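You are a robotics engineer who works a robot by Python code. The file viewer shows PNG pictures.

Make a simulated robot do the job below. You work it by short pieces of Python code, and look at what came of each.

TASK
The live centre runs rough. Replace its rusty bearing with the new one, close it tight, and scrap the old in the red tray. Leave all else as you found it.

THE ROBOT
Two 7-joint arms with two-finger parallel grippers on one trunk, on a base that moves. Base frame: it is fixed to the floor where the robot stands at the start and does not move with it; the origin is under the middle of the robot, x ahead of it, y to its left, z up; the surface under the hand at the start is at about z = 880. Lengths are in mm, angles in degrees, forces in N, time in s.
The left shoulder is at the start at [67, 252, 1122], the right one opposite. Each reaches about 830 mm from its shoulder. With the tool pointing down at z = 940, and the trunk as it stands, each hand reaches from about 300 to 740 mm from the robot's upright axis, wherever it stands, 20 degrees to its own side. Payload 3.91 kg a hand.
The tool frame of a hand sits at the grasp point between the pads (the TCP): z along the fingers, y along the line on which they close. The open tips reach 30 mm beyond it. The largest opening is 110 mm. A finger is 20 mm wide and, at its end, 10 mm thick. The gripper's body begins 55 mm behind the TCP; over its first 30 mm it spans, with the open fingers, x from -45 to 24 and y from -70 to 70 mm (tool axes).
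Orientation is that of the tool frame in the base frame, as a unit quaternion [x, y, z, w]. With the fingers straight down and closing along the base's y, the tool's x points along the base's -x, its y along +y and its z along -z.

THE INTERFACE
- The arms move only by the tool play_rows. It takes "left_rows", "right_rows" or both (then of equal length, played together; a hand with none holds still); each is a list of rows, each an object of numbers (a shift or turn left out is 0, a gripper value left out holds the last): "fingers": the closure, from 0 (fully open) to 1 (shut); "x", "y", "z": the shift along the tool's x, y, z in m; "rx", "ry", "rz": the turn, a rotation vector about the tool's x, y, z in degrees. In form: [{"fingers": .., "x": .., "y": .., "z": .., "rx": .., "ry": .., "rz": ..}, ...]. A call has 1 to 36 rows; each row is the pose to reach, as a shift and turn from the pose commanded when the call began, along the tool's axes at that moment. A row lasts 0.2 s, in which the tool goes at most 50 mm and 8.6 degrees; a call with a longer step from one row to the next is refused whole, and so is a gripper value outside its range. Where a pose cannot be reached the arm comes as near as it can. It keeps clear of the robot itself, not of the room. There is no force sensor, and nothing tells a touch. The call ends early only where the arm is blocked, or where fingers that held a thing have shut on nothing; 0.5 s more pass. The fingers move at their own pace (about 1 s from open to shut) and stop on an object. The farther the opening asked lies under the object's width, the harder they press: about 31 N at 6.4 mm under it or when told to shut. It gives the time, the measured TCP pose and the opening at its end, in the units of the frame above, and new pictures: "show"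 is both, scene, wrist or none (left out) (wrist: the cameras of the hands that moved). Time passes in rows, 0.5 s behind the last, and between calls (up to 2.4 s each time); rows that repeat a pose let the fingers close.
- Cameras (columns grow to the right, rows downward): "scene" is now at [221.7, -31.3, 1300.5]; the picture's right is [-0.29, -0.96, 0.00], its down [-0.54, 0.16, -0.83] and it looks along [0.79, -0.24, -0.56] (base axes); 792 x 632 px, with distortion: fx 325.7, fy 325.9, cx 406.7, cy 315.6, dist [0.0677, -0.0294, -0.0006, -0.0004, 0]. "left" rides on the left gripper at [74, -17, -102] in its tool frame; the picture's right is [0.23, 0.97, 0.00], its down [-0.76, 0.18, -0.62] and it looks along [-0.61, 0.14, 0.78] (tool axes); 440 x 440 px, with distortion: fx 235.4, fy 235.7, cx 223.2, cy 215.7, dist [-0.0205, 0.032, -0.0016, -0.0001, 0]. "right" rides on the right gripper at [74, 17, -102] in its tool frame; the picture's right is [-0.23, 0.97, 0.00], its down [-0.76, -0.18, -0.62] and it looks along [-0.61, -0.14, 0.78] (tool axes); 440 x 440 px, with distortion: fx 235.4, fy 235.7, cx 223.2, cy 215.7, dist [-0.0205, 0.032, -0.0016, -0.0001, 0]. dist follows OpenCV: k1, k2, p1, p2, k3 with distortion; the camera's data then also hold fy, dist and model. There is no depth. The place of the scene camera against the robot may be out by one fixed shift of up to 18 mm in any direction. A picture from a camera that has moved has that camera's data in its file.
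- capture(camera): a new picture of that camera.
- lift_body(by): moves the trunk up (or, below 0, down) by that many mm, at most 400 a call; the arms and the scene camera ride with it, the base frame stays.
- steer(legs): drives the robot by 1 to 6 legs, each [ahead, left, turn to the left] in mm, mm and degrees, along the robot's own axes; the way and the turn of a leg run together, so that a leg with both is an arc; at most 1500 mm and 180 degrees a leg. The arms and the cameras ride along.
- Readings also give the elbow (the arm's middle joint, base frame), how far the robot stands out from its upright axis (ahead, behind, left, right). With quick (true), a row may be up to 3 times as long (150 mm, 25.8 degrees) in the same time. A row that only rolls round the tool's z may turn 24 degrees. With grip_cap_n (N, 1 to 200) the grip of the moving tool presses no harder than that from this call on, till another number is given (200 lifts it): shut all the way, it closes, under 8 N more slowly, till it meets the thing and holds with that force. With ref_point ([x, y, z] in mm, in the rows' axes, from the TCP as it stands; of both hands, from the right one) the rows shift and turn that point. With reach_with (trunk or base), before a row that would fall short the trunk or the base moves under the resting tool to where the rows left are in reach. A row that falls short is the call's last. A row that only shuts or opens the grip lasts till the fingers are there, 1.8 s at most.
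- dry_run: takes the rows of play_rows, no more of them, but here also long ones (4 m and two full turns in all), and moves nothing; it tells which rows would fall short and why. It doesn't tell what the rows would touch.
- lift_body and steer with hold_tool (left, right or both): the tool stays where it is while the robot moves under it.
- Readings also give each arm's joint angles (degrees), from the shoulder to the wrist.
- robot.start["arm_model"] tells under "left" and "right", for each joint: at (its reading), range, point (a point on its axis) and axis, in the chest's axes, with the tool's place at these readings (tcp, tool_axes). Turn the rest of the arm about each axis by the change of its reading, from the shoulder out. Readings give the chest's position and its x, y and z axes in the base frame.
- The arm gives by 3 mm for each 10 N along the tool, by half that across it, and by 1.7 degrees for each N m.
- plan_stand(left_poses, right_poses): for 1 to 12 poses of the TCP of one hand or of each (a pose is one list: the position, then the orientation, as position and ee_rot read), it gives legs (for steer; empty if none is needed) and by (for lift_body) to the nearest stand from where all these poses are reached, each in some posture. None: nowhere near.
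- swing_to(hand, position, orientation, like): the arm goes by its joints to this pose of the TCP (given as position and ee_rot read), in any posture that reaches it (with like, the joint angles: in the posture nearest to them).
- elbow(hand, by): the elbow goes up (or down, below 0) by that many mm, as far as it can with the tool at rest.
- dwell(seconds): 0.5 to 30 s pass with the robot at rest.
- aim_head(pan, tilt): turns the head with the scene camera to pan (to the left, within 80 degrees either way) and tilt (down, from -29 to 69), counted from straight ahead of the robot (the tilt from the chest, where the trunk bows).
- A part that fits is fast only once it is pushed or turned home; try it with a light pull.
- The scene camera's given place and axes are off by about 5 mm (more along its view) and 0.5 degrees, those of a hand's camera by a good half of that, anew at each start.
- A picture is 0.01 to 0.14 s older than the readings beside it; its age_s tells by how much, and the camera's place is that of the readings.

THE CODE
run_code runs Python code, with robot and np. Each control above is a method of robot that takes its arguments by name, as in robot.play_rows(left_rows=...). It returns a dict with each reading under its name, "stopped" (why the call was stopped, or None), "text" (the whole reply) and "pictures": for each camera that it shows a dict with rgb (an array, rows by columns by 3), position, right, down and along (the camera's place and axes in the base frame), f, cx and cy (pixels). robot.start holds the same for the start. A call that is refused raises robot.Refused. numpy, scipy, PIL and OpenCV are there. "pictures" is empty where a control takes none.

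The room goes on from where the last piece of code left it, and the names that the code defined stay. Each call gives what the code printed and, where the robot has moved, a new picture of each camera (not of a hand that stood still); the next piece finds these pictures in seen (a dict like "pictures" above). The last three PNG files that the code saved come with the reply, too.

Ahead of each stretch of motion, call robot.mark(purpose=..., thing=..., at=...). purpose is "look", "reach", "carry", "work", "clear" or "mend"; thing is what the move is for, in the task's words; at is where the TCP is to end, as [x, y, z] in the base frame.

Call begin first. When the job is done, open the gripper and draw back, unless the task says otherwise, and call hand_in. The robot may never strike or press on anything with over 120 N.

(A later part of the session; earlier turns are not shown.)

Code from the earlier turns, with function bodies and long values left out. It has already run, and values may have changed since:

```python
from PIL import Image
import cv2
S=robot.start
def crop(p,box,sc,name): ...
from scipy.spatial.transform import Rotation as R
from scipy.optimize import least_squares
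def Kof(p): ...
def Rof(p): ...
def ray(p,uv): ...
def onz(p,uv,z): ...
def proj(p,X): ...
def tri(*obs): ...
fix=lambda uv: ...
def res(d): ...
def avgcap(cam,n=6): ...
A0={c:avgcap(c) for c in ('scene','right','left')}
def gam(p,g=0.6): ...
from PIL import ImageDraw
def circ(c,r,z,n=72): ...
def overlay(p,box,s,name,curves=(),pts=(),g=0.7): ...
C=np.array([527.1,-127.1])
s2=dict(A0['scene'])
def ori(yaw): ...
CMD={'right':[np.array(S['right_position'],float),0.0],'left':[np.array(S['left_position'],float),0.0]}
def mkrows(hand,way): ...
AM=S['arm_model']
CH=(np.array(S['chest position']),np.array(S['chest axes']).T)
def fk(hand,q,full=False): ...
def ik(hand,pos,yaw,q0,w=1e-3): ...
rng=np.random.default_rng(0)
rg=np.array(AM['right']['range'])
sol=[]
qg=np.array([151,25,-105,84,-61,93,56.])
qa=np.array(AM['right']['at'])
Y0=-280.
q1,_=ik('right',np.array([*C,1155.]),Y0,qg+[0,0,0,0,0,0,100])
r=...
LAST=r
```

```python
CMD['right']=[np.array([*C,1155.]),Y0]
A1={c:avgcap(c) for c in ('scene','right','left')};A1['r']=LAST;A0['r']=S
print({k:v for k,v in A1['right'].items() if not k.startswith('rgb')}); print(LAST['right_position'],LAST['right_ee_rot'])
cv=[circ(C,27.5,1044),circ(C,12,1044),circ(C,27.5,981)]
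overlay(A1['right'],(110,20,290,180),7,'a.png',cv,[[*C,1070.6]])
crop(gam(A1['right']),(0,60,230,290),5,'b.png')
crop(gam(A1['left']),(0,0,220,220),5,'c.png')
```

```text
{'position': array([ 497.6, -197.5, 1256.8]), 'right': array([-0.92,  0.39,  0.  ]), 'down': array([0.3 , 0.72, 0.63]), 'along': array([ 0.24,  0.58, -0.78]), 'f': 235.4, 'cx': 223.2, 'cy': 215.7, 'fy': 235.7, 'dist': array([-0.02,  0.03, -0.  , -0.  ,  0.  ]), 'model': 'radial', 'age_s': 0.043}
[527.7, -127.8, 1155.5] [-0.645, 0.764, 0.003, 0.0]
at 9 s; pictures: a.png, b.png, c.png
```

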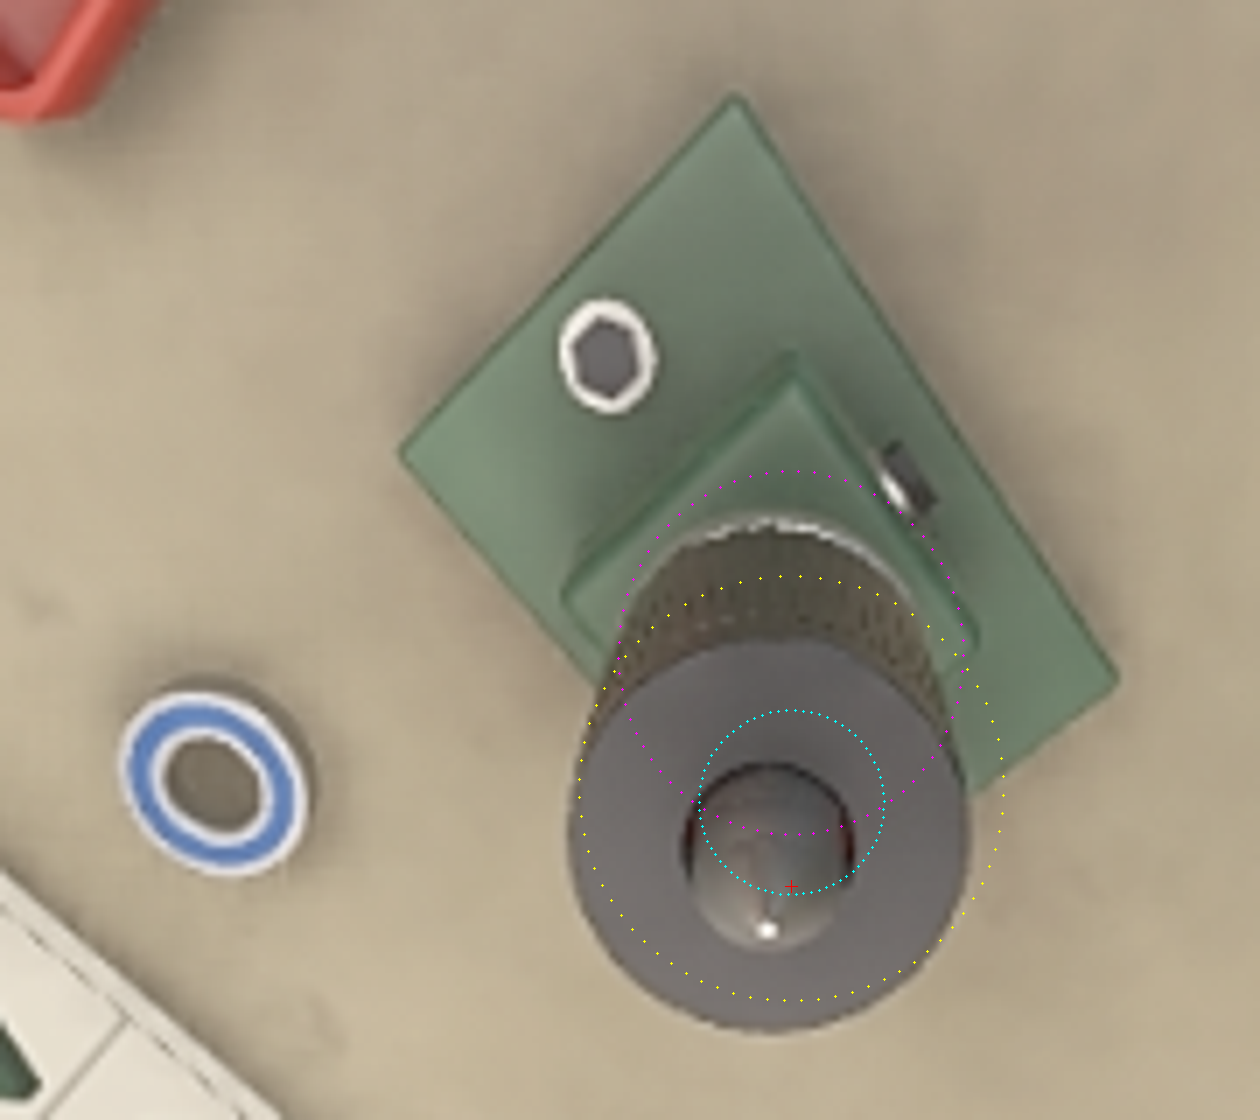

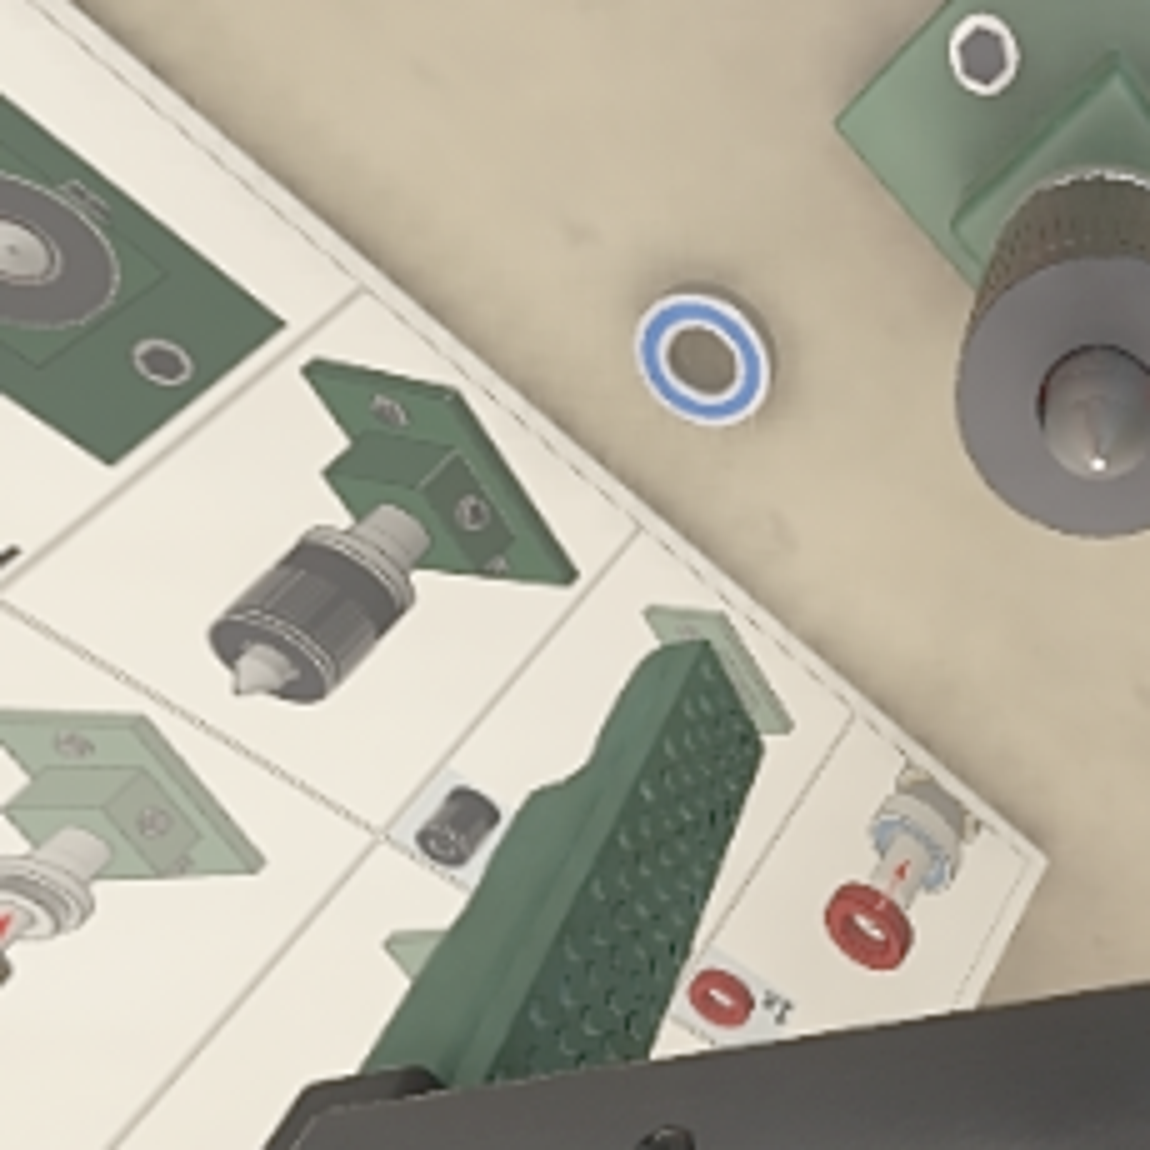

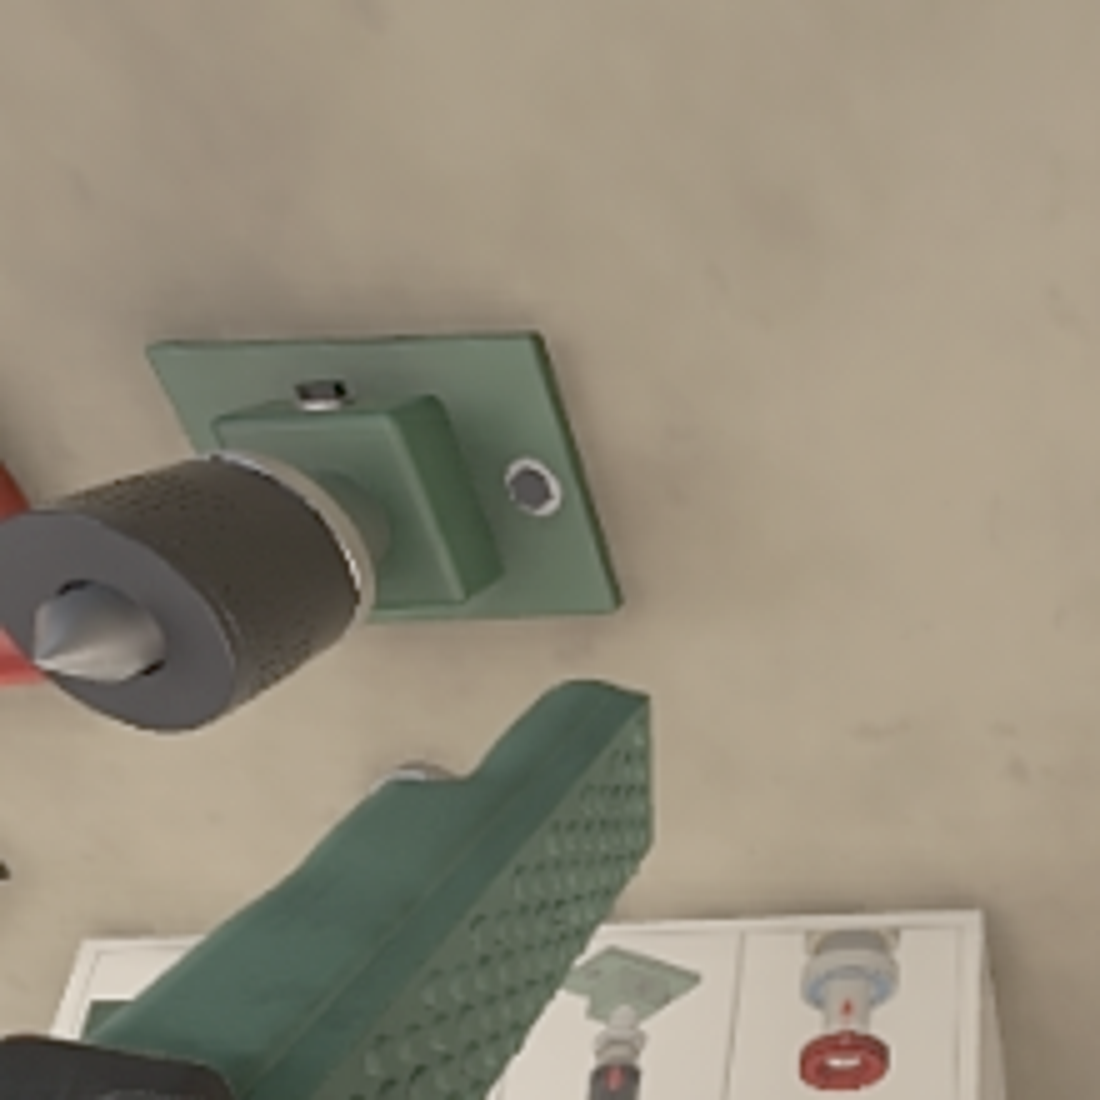

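```python
def toolT(r,hand='right'): return np.array(r[hand+'_position'],float),R.from_quat(r[hand+'_ee_rot']).as_matrix()
def t2b(r,X,hand='right'):
    p,M=toolT(r,hand);return p+np.array(X,float)@M.T
def grid(p,box,s,name=None,pts=(),g=0.6,step=10):
    im=overlay(p,box,s,None,(),pts,g);d=ImageDraw.Draw(im)
    for u in range((box[0]//step+1)*step,box[2],step): x=(u+.5-box[0])*s;d.line([x,0,x,8],fill='yellow');d.text((x+2,8),str(u),fill='yellow')
    for v in range((box[1]//step+1)*step,box[3],step): y=(v+.5-box[1])*s;d.line([0,y,8,y],fill='yellow');d.text((10,y-5),str(v),fill='yellow')
    if name: im.save(name)
    return im
def hcat(ims,name):
    W=sum(i.width for i in ims);Hh=max(i.height for i in ims);o=Image.new('RGB',(W,Hh));x=0
    for i in ims:o.paste(i,(x,0));x+=i.width
    o.save(name)
tp=[[a,b,z] for a in(-10,10) for b in(-55,55) for z in (30,0,-30)]
hcat([grid(A0['right'],(70,175,170,290),7,None,t2b(S,tp)),grid(A1['right'],(295,135,405,250),7,None,t2b(LAST,tp))],'a.png')
hcat([grid(A0['scene'],(500,130,790,300),4,None,t2b(S,tp)),grid(A1['scene'],(370,200,440,340),6,None,t2b(LAST,tp))],'b.png')
grid(A1['right'],(30,210,440,410),3.8,'c.png')
```

```text
at 9 s; pictures: a.png, b.png, c.png
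```

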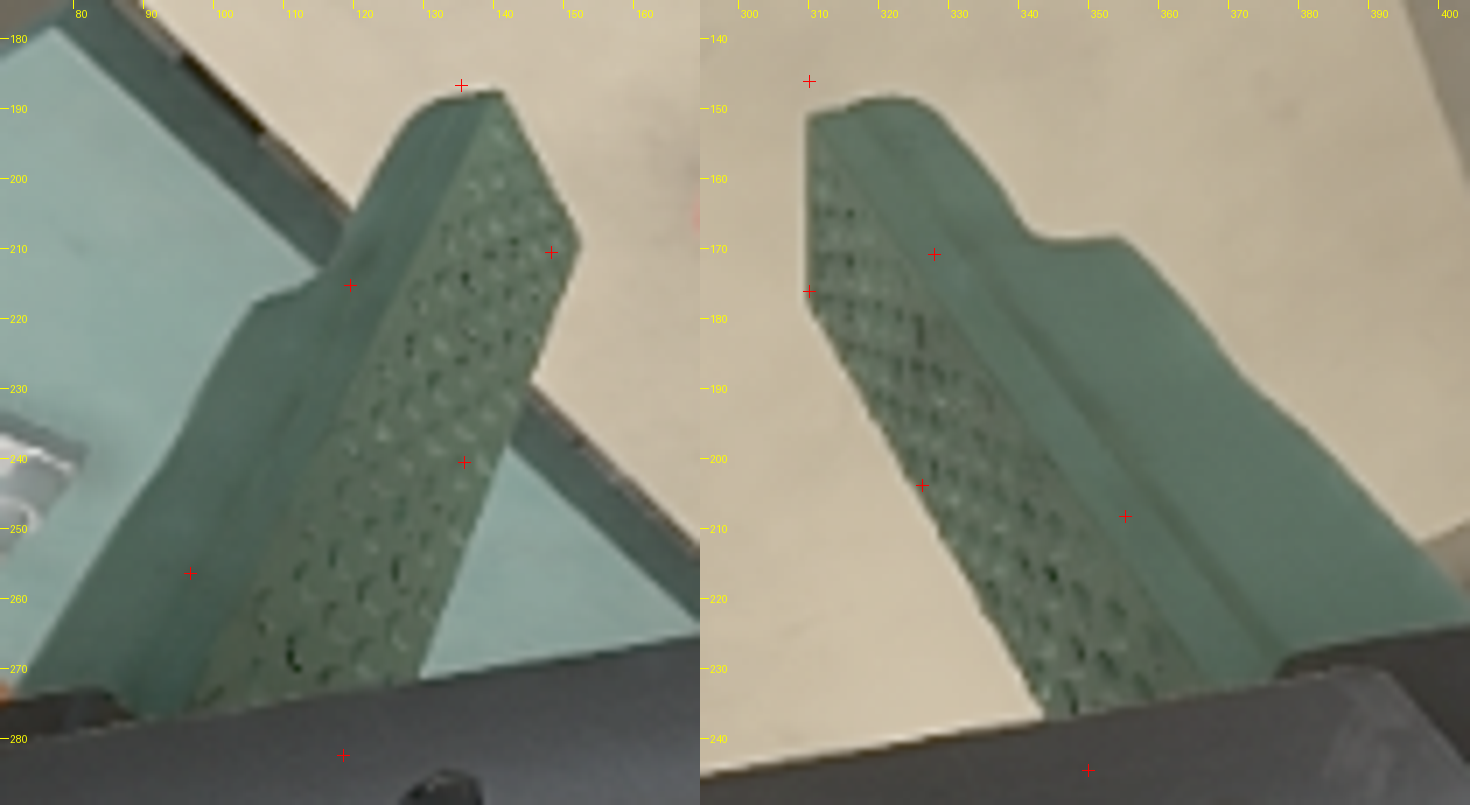

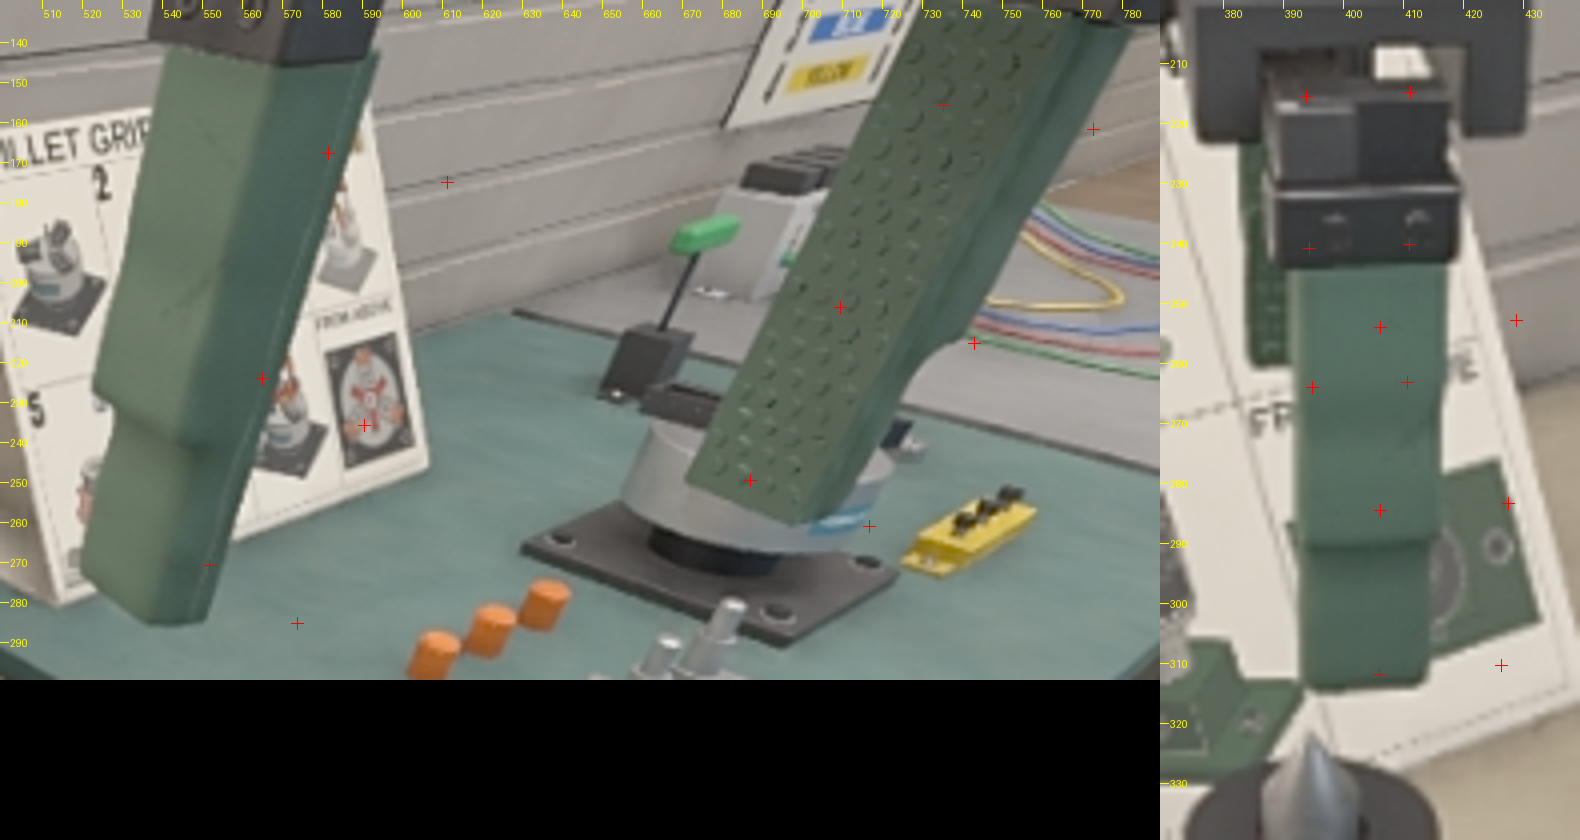

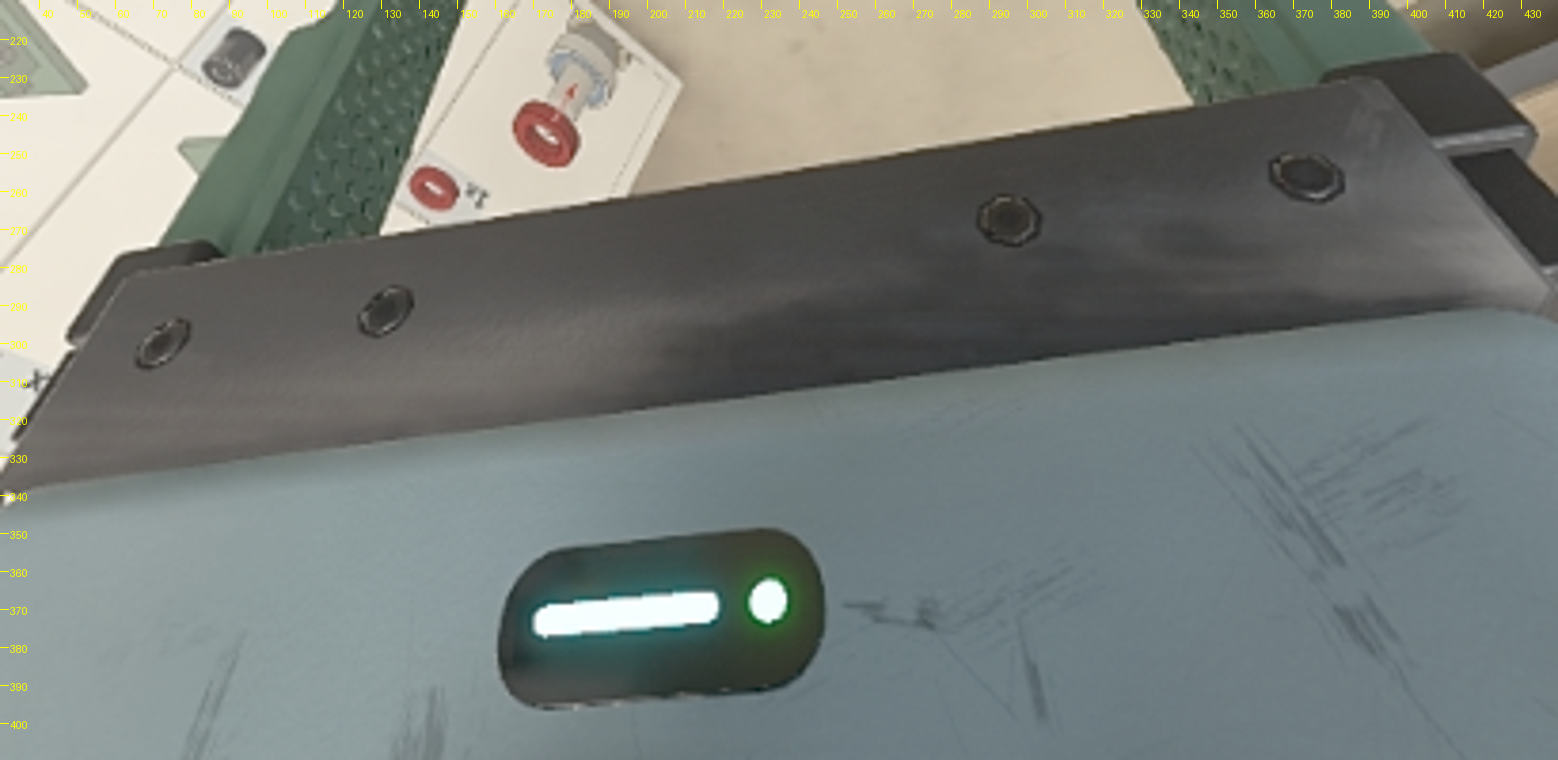

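```python
grid(A0['left'],(0,50,440,330),3.6,'a.png',step=20)
grid(A0['right'],(160,115,340,275),7,'b.png')
grid(A1['scene'],(225,280,555,475),4.8,'c.png')
```

```text
at 9 s; pictures: a.png, b.png, c.png
```

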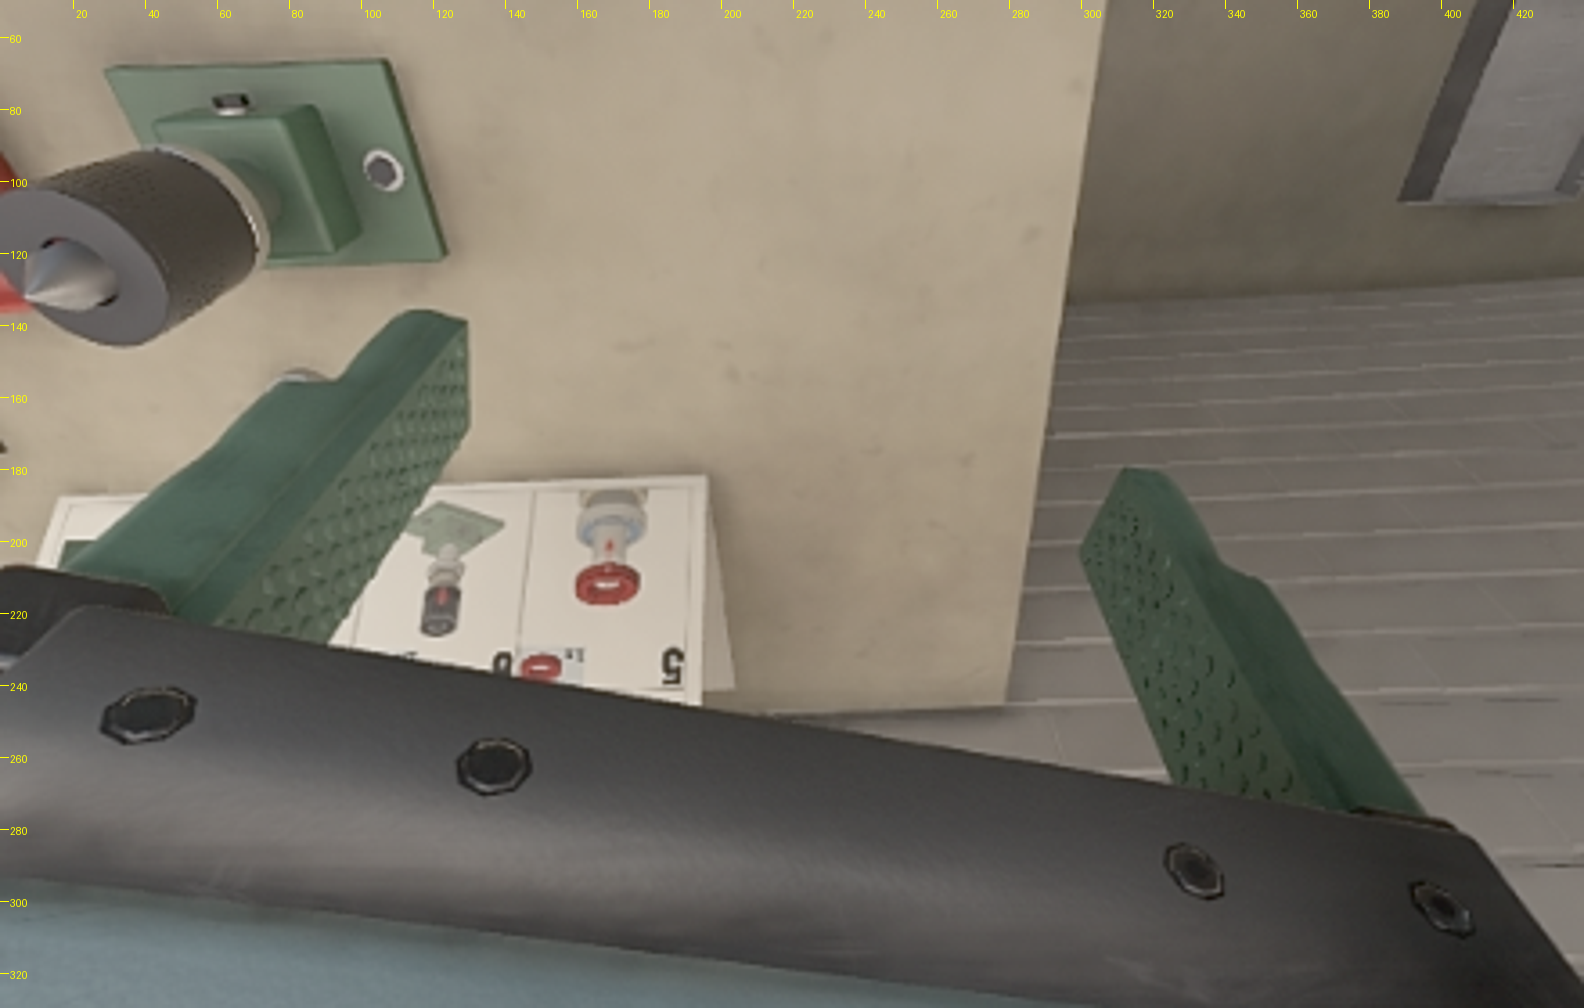

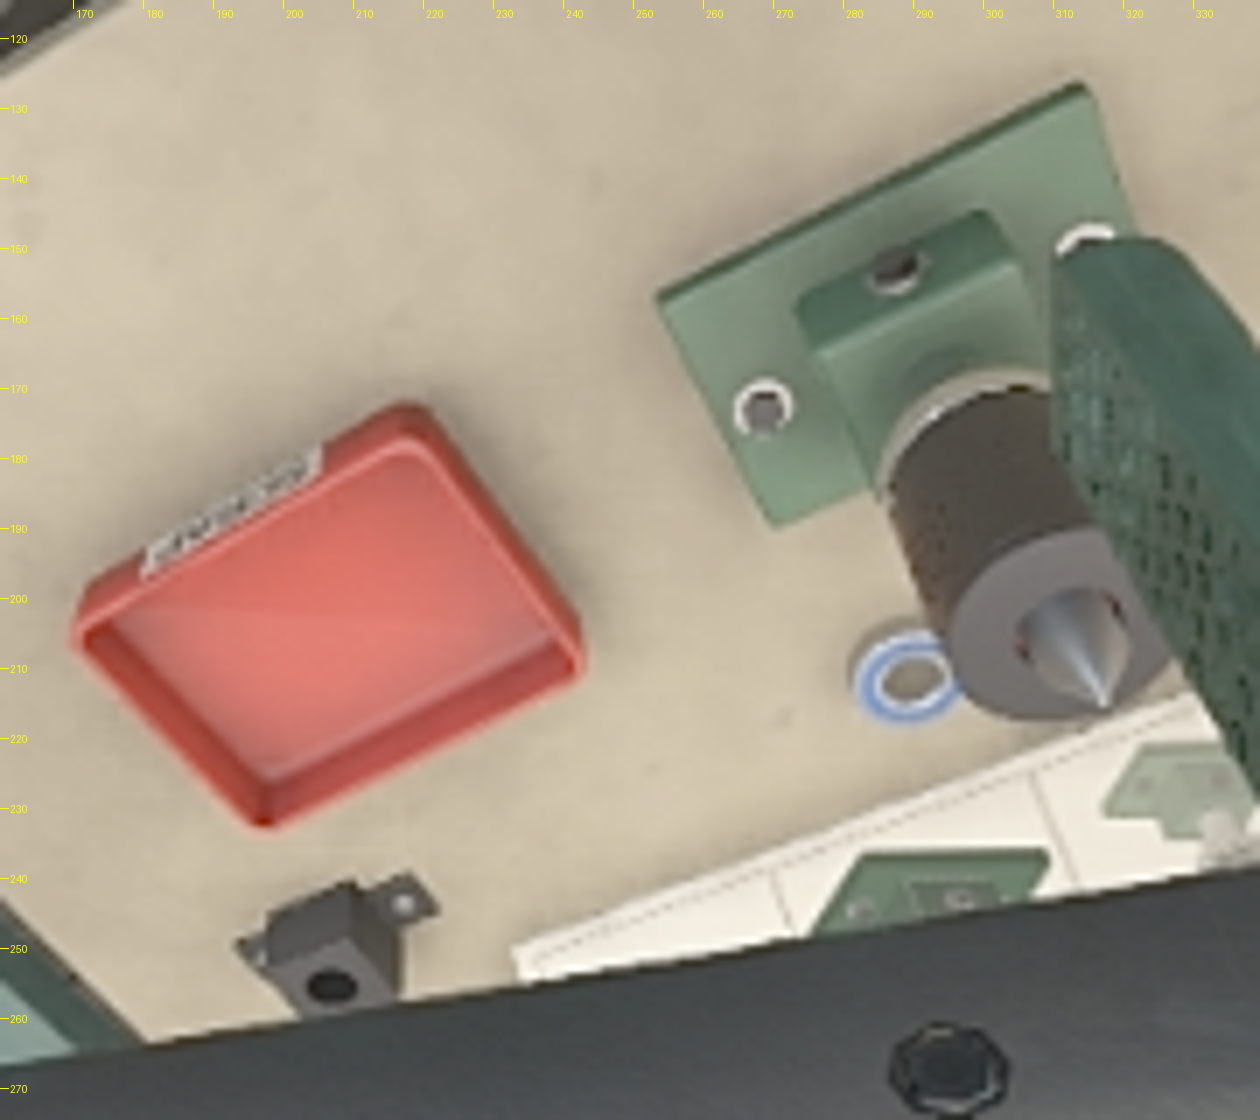

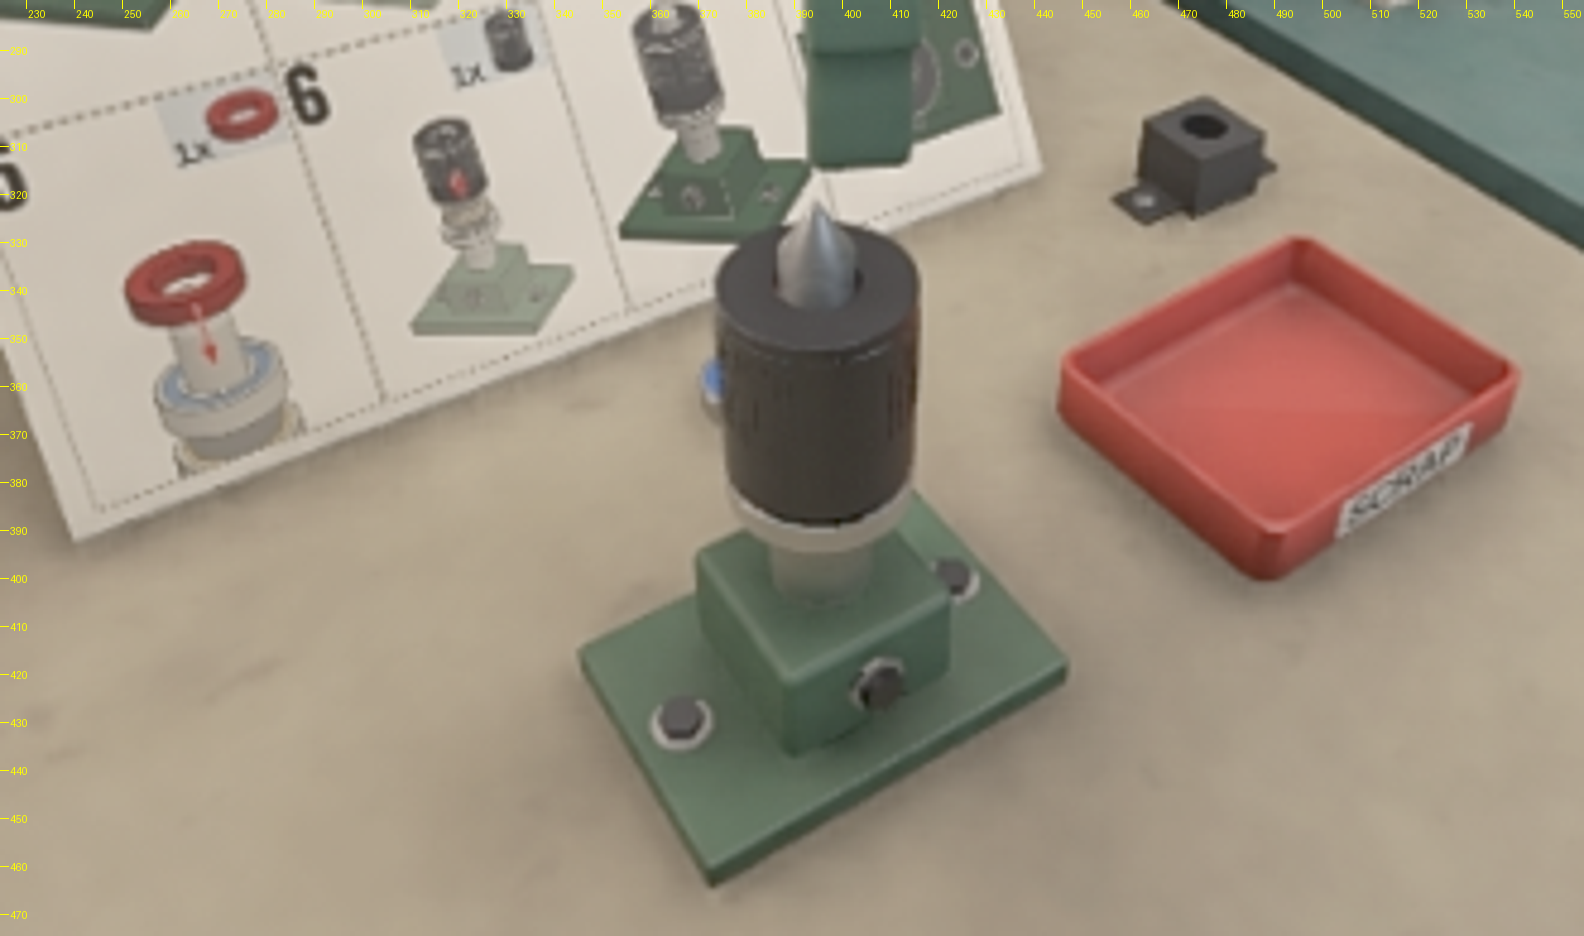

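```python
from scipy.ndimage import map_coordinates,gaussian_filter
PAR={};PRI={}
def par(n,v,sig=None,mu=None):
    PAR[n]=np.atleast_1d(np.array(v,float))
    if sig is not None: PRI[n]=(PAR[n].copy() if mu is None else np.array(mu,float),np.broadcast_to(np.array(sig,float),PAR[n].shape).copy())
VIEW={}
def addview(n,cam,p,r):
    VIEW[n]=dict(cam=cam,p=p,r=r,R=Rof(p),o=np.array(p['position'],float));par('n_'+n,np.zeros(6),[.3]*3+[.12]*3)
par('m_right',np.zeros(6),[3,3,5,.4,.4,.4]);par('m_left',np.zeros(6),[3,3,5,.4,.4,.4]);par('m_scene',np.zeros(6),[12,12,14,.6,.6,.6])
def rv(v): return cv2.Rodrigues(np.radians(np.array(v,float)))[0]
def campose(n,P,noise=True):
    V=VIEW[n];m=P['m_'+V['cam']];o=V['o']+V['R']@m[:3];M=V['R']@rv(m[3:])
    if noise:
        e=P['n_'+n];c=np.array(V['r'][V['cam']+'_position']) if V['cam']!='scene' else o
        E=rv(e[3:]);o=c+E@(o-c)+e[:3];M=E@M
    return o,M
def cal(n,P=None,noise=True):
    o,M=campose(n,P or PAR,noise);p=dict(VIEW[n]['p']);p.update(position=o,right=M[:,0],down=M[:,1],along=M[:,2]);return p
def nrm(n,uv):
    p=VIEW[n]['p'];return cv2.undistortPoints(np.array(uv,float).reshape(-1,1,2),Kof(p),np.array(p['dist'],float))[:,0]
OBS={}
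def ptobs(key,n,fn,uv,sig=.5,noise=True):
    x=nrm(n,uv)[0];f=VIEW[n]['p']['f']
    def g(P,cp):
        o,M=cp(n,noise);X=(fn(P)-o)@M;return (X[:2]/X[2]-x)*f/sig
    OBS[(key,n)]=g
def circobs(key,n,fn,uvs,sig=.5,noise=True):
    x=nrm(n,uvs);x=np.c_[x,np.ones(len(x))];f=VIEW[n]['p']['f'];w=min(1,np.sqrt(10/len(x)))
    def g(P,cp):
        o,M=cp(n,noise);c,rad=fn(P);d=x@M.T;t=(c[2]-o[2])/d[:,2];X=o+d*t[:,None]
        return (np.linalg.norm(X[:,:2]-c[:2],axis=1)-rad)*f/t/sig*w
    OBS[(key,n)]=g
def solve(free=None,keys=None,show=()):
    names=list(free or PAR);ks=list(keys or OBS);sz=[len(PAR[k]) for k in names];ix=np.cumsum([0]+sz)
    def un(x):
        P=dict(PAR)
        for i,k in enumerate(names):P[k]=x[ix[i]:ix[i+1]]
        return P
    def parts(P):
        ch={}
        def cp(n,noise):
            if (n,noise) not in ch: ch[(n,noise)]=campose(n,P,noise)
            return ch[(n,noise)]
        return [OBS[k](P,cp) for k in ks]
    def f(x):
        P=un(x);return np.concatenate(parts(P)+[(P[k]-PRI[k][0])/PRI[k][1] for k in names if k in PRI])
    r=least_squares(f,np.concatenate([PAR[k] for k in names]),loss='soft_l1',f_scale=2.,max_nfev=25,x_scale='jac',diff_step=None)
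    PAR.update({k:v.copy() for k,v in un(r.x).items()});sd=np.sqrt(np.diag(np.linalg.pinv(r.jac.T@r.jac)))
    print('cost',round(2*r.cost,1),'n',len(r.fun),'par',len(r.x),'big:',[(k,float(np.abs(e).max().round(1))) for k,e in zip(ks,parts(PAR)) if np.abs(e).max()>2.2])
    for i,k in enumerate(names):
        if k in show: print(k,PAR[k],'+-',sd[ix[i]:ix[i+1]])
addview('R0','right',A0['right'],S);addview('L0','left',A0['left'],S);addview('S0','scene',A0['scene'],S);addview('R1','right',A1['right'],A1['r'])
Z=lambda ox,oy,s:(lambda u,v:(ox+u/s-.5,oy+v/s-.5))
zS,zR0,zR1,zL,zL2,zR1b=Z(225,280,4.8),Z(160,115,7),Z(110,20,7),Z(0,50,7),Z(0,50,3.6),Z(0,60,5)
par('C',[531,-123]);par('ztip',1068);par('plate',[14,42,62,892]);par('cap',[27,1042]);par('caphole',11.5);par('capbot',980)
def pc(sx,sy):
    def fn(P):
        a,hx,hy,z=P['plate'];a=np.radians(a);return np.array([P['C'][0]+sx*hx*np.cos(a)-sy*hy*np.sin(a),P['C'][1]+sx*hx*np.sin(a)+sy*hy*np.cos(a),z])
    return fn
FN={'tip':lambda P:np.r_[P['C'],P['ztip']],'c1':pc(-1,-1),'c2':pc(-1,1),'c3':pc(1,1),'c4':pc(1,-1)}
W={'tip':{'S0':zS(819,201),'R0':zR0(1103,706),'R1':zR1(767,931),'L0':zL(48,580)},
'c1':{'S0':zS(1068,663),'R0':zR0(657,301),'R1':zR1(735,95),'L0':zL(205,137)},
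'c2':{'S0':zS(709,869),'R0':zR0(1088,96),'R1':zR1(1120,682),'L0':zL(745,120)},
'c3':{'S0':zS(577,654),'L0':zL(858,503)},'c4':{'R0':zR0(775,530),'R1':zR1(400,455)},
'boltR':{'S0':zS(952,573),'R0':zR0(765,413),'R1':zR1(607,358)},'boltL':{'S0':zS(681,715),'L0':zL(740,333)},
'cbl':{'S0':zS(76,542),'L0':zL2(707,476),'R1':zR1b(1048,861)},'cbr':{'S0':zS(1043,172),'R0':zR0(512,946),'L0':zL2(58,497)},
'hole':{'S0':zS(1205,126),'R0':zR0(332,986)},'bscrew':{'S0':zS(1143,201),'R0':zR0(405,904)},
'brg':{'R0':zR0(909,683),'R1':zR1(213,783)},
'ring5':{'S0':zS(186,282),'L0':zL2(608,585),'R1':zR1b(869,926)},'icon5':{'S0':zS(242,114),'L0':zL2(539,667),'R1':zR1b(721,997)},
'fin':{'S0':zS(620,238),'R0':zR0(1048,850),'R1':zR1b(571,585)},'tbl':{'S0':(88,365.5),'L0':zL2(1005,704)}}
def addpt(k,d,sig=.5):
    if k not in FN:
        par(k,tri(*[(cal(n),uv) for n,uv in d.items()])[0]);FN[k]=(lambda P,k=k:P[k])
    for n,uv in d.items(): ptobs(k,n,FN[k],uv,sig)
for k,d in W.items(): addpt(k,d)
par('ftip',[9.5,0,30],[1,.7,1]);par('scr',[20,-60,20,40],[8,10,20,20])
def tfn(n,hand,g): 
    p,M=toolT(VIEW[n]['r'],hand);return lambda P:p+M@g(P)
def ft(sx,sy,op=110): return lambda P:np.array([sx*P['ftip'][0],sy*(op/2+P['ftip'][1]),P['ftip'][2]])
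def scw(i): return lambda P:np.array([P['scr'][0],[-P['scr'][3],-P['scr'][2],P['scr'][2],P['scr'][3]][i],P['scr'][1]])
for (sx,sy),uv in {(1,-1):(141.2,187.4),(-1,-1):(152.6,209.2),(1,1):(309.6,150.9),(-1,1):(309.6,178.1)}.items(): ptobs(('ft',sx,sy),'R0',tfn('R0','right',ft(sx,sy)),uv,.4,False)
for (sx,sy),uv in {(1,-1):zL2(468,321),(-1,-1):zL2(471,425),(1,1):zL2(1124,468),(-1,1):zL2(1078,550)}.items(): ptobs(('ft',sx,sy),'L0',tfn('L0','left',ft(sx,sy)),uv,.5,False)
zc=Z(30,210,3.8)
for i,uv in enumerate([zc(162,343),zc(385,311),zc(1009,220),zc(1306,177)]): ptobs(('scr',i),'R0',tfn('R0','right',scw(i)),uv,.5,False)
for i,uv in enumerate([zL2(148,714),zL2(494,766),zL2(1194,871),zL2(1442,909)]): ptobs(('scr',i),'L0',tfn('L0','left',scw(i)),uv,.5,False)
zf=Z(500,130,4)
ptobs(('ftS',-1),'S0',tfn('S0','right',ft(-1,-1)),zf(685,481),1.);ptobs(('ftS',1),'S0',tfn('S0','right',ft(1,-1)),zf(795,525),1.)
SH=('C','ztip','plate','m_right','m_left','m_scene','ftip','scr','brg','cbl','cbr','tbl','cap','caphole','capbot')
solve(free=[k for k in PAR if not k.startswith('cap')],show=SH)
```

```text
cost 51.1 n 173 par 89 big: []
m_right [-2.36  0.78 -5.81 -0.13  0.05  0.35] +- [0.34 0.69 1.34 0.15 0.12 0.09]
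m_left [ 1.16  1.16  4.43 -0.41 -0.05 -0.33] +- [0.32 0.68 1.27 0.15 0.12 0.08]
m_scene [10.77 -0.28 -0.34 -0.47  0.21 -0.42] +- [1.74 1.55 1.09 0.24 0.21 0.17]
C [ 533.35 -124.34] +- [0.59 0.54]
ztip [1068.84] +- [1.47]
plate [ 16.11  44.06  64.16 889.38] +- [0.22 0.31 0.35 2.14]
cbl [660.37 107.47 883.13] +- [1.73 1.33 2.92]
cbr [ 773.33 -297.54  884.79] +- [3.2  1.96 3.79]
brg [ 664.47 -134.75  894.68] +- [3.03 1.28 5.69]
tbl [823.68 378.13 870.17] +- [7.24 5.02 6.52]
ftip [ 9.44  0.82 30.21] +- [0.14 0.42 0.95]
scr [ 22.76 -63.63  25.49  46.47] +- [0.64 1.18 0.36 0.64]
at 9 s; pictures: none, as the robot has not moved
```

```python
def edges(p,c,rad,angs,w=2.5,pol=0,chan=None,thr=4):
    img=p.get('rgbf',p['rgb']).astype(np.float32)
    if chan is not None: img=(img@np.array(chan,np.float32))[...,None]
    out=[];s=np.arange(-w,w+.01,.1)
    for a in np.radians(angs):
        e=np.array([np.cos(a),np.sin(a),0]);t=np.array([-e[1],e[0],0])
        q=proj(p,[c+rad*e,c+rad*e+.2*t,c+(rad+.2)*e]);tn=q[1]-q[0];n=np.array([-tn[1],tn[0]]);n/=np.linalg.norm(n);tn/=np.linalg.norm(tn)
        if n@(q[2]-q[0])<0:n=-n
        if not(w+1<q[0][0]<img.shape[1]-w-2 and w+1<q[0][1]<img.shape[0]-w-2):continue
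        pr=0
        for o in(-.7,0,.7):
            L=q[0]+s[:,None]*n+o*tn
            pr=pr+cv2.remap(img,L[None,:,0].astype(np.float32),L[None,:,1].astype(np.float32),cv2.INTER_CUBIC).reshape(len(s),-1)/3
        g=np.gradient(gaussian_filter(pr,(3,0),mode='nearest'),.1,axis=0)
        m=np.linalg.norm(g,axis=1) if pol==0 else pol*g.mean(1)
        i=int(m.argmax())
        if 2<i<len(s)-3 and m[i]>thr: out.append(q[0]+s[i]*n)
    return np.array(out)
def showE(p,box,s,E,curves=(),pts=(),g=.6):
    im=overlay(p,box,s,None,curves,pts,g);d=ImageDraw.Draw(im)
    for uv in E:
        q=(uv+.5-np.array(box[:2]))*s;d.ellipse([q[0]-2,q[1]-2,q[0]+2,q[1]+2],outline='red')
    return im
def boxof(p,X,h): 
    q=proj(p,X)[0].round().astype(int);return (int(q[0]-h),int(q[1]-h),int(q[0]+h),int(q[1]+h))
capfn=lambda P:(np.r_[P['C'],P['cap'][1]],P['cap'][0])
ims=[]
for n,angs in {'R1':np.arange(0,360,6),'L0':np.arange(0,360,6),'S0':np.arange(0,360,6)[(np.abs((np.arange(0,360,6)+15+180)%360-180)>45)],'R0':np.arange(190,350,6)}.items():
    p=cal(n);c,rad=capfn(PAR);E=edges(p,c,rad,angs,2.5,chan=(1,0,-1) if n=='R1' else None,thr=2);circobs('captop',n,capfn,E)
    ims.append(showE(p,boxof(p,c,40),5,E,[circ(c,rad,c[2])]))
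hcat(ims,'a.png')
solve(free=[k for k in PAR if k not in('caphole','capbot')],show=SH)
```

```text
cost 88.6 n 348 par 91 big: [(('captop', 'L0'), 2.3)]
m_right [-2.43  0.54 -6.13 -0.22  0.07  0.35] +- [0.33 0.68 1.21 0.13 0.11 0.09]
m_left [ 1.23  0.96  4.14 -0.5  -0.07 -0.34] +- [0.31 0.67 1.16 0.14 0.12 0.08]
m_scene [10.84 -0.36 -0.29 -0.39  0.2  -0.39] +- [1.25 1.34 0.97 0.21 0.18 0.16]
C [ 533.46 -124.34] +- [0.48 0.44]
ztip [1069.23] +- [1.37]
plate [ 16.08  43.98  64.06 890.4 ] +- [0.22 0.29 0.34 1.95]
cap [  27.36 1042.3 ] +- [0.12 1.35]
cbl [660.21 107.16 884.6 ] +- [1.69 1.27 2.74]
cbr [ 772.93 -297.1   886.44] +- [3.04 1.91 3.51]
brg [ 663.85 -134.83  896.57] +- [2.92 1.24 5.37]
tbl [822.91 377.02 872.32] +- [6.92 4.85 6.12]
ftip [ 9.46  0.91 30.2 ] +- [0.13 0.36 0.95]
scr [ 22.97 -63.76  25.53  46.55] +- [0.61 1.14 0.34 0.6 ]
at 9 s; pictures: a.png
```

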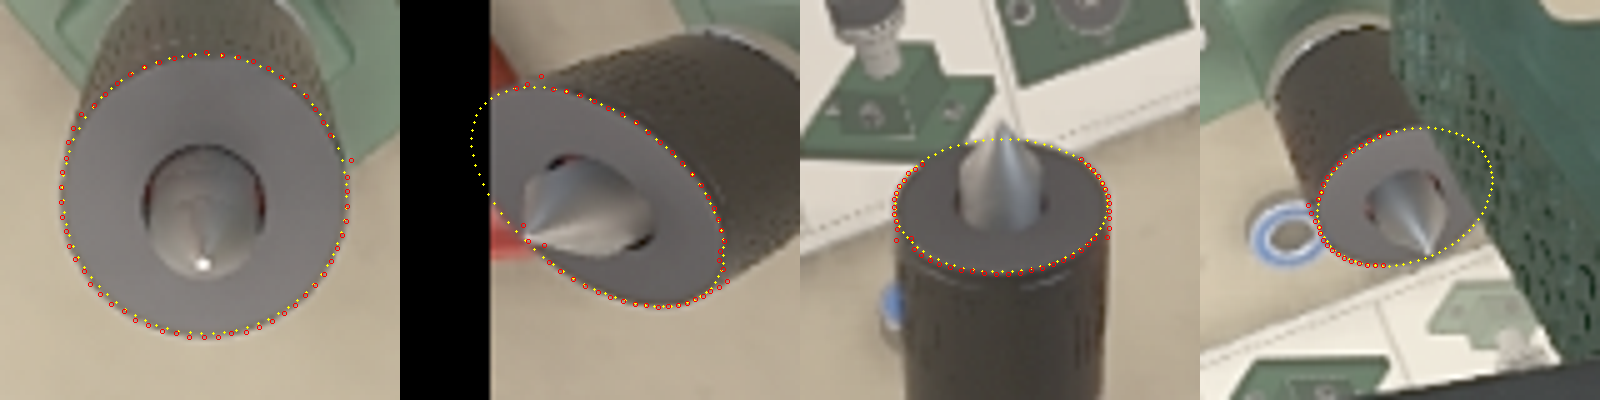

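```python
LOG=[]
def yawof(r,hand='right'):
    d=(R.from_quat(r[hand+'_ee_rot'])*ori(CMD[hand][1]).inv()).as_rotvec(degrees=True);return d
def play(way,hand='right',**kw):
    global LAST
    r=robot.play_rows(**{hand+'_rows':mkrows(hand,way)},**kw);LAST=r
    CMD[hand]=[np.array(way[-1][0],float),float(way[-1][1])]
    print('t',r['clock'],'stopped',r['stopped'],'cmd',CMD[hand][0],CMD[hand][1],'err',np.array(r[hand+'_position'])-CMD[hand][0],'rot err',yawof(r,hand),'open',r[hand+'_opening'],'q',r[hand+'_joint angles'])
    if r['stopped']: print(r['text'])
    LOG.append((CMD[hand][0].copy(),CMD[hand][1],r));return r
def F(op): return float(np.clip(1-op/110,0,1))
def ease(t): return t*t*(3-2*t)
def line(p1,y1=None,n=None,f=None,p0=None,y0=None,v=150,hand='right'):
    p0=CMD[hand][0] if p0 is None else np.array(p0,float);y0=CMD[hand][1] if y0 is None else y0;y1=y0 if y1 is None else y1;p1=np.array(p1,float)
    if n is None:n=int(max(1,np.ceil(np.linalg.norm(p1-p0)*1.5/(v*.2)),np.ceil(abs(y1-y0)*1.5/8.4)))
    return [(p0+(p1-p0)*ease(t),y0+(y1-y0)*ease(t),f) for t in np.arange(1,n+1)/n]
def snap(tag,cams=('right',),n=4):
    for c in cams: addview(c[0].upper()+tag,c,avgcap(c,n),LAST)
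C=PAR['C'].copy()
robot.mark(purpose='reach',thing='cap of the live centre',at=[float(C[0]),float(C[1]),1033])
play(line([*C,1033],f=F(76)))
snap('2',('right','scene','left'))
p=cal('R2');c,rad=capfn(PAR)
overlay(p,(120,100,340,280),5,'a.png',[circ(c,rad,c[2]),circ(c,11.5,c[2]),circ(c,rad,980)],[FN['tip'](PAR)]+[t2b(LAST,ft(a,b,LAST['right_opening'])(PAR)) for a in(-1,1) for b in(-1,1)])
```

```text
t 10.6 stopped None cmd [ 533.46 -124.34 1033.  ] -280.0 err [ 0.74 -0.66 -0.5 ] rot err [ 0.26  0.22 -0.14] open 75.9 q [142.0, 26.6, -106.9, 90.2, -68.4, 84.5, 159.6]
at 11 s; pictures: scene, right, a.png
```

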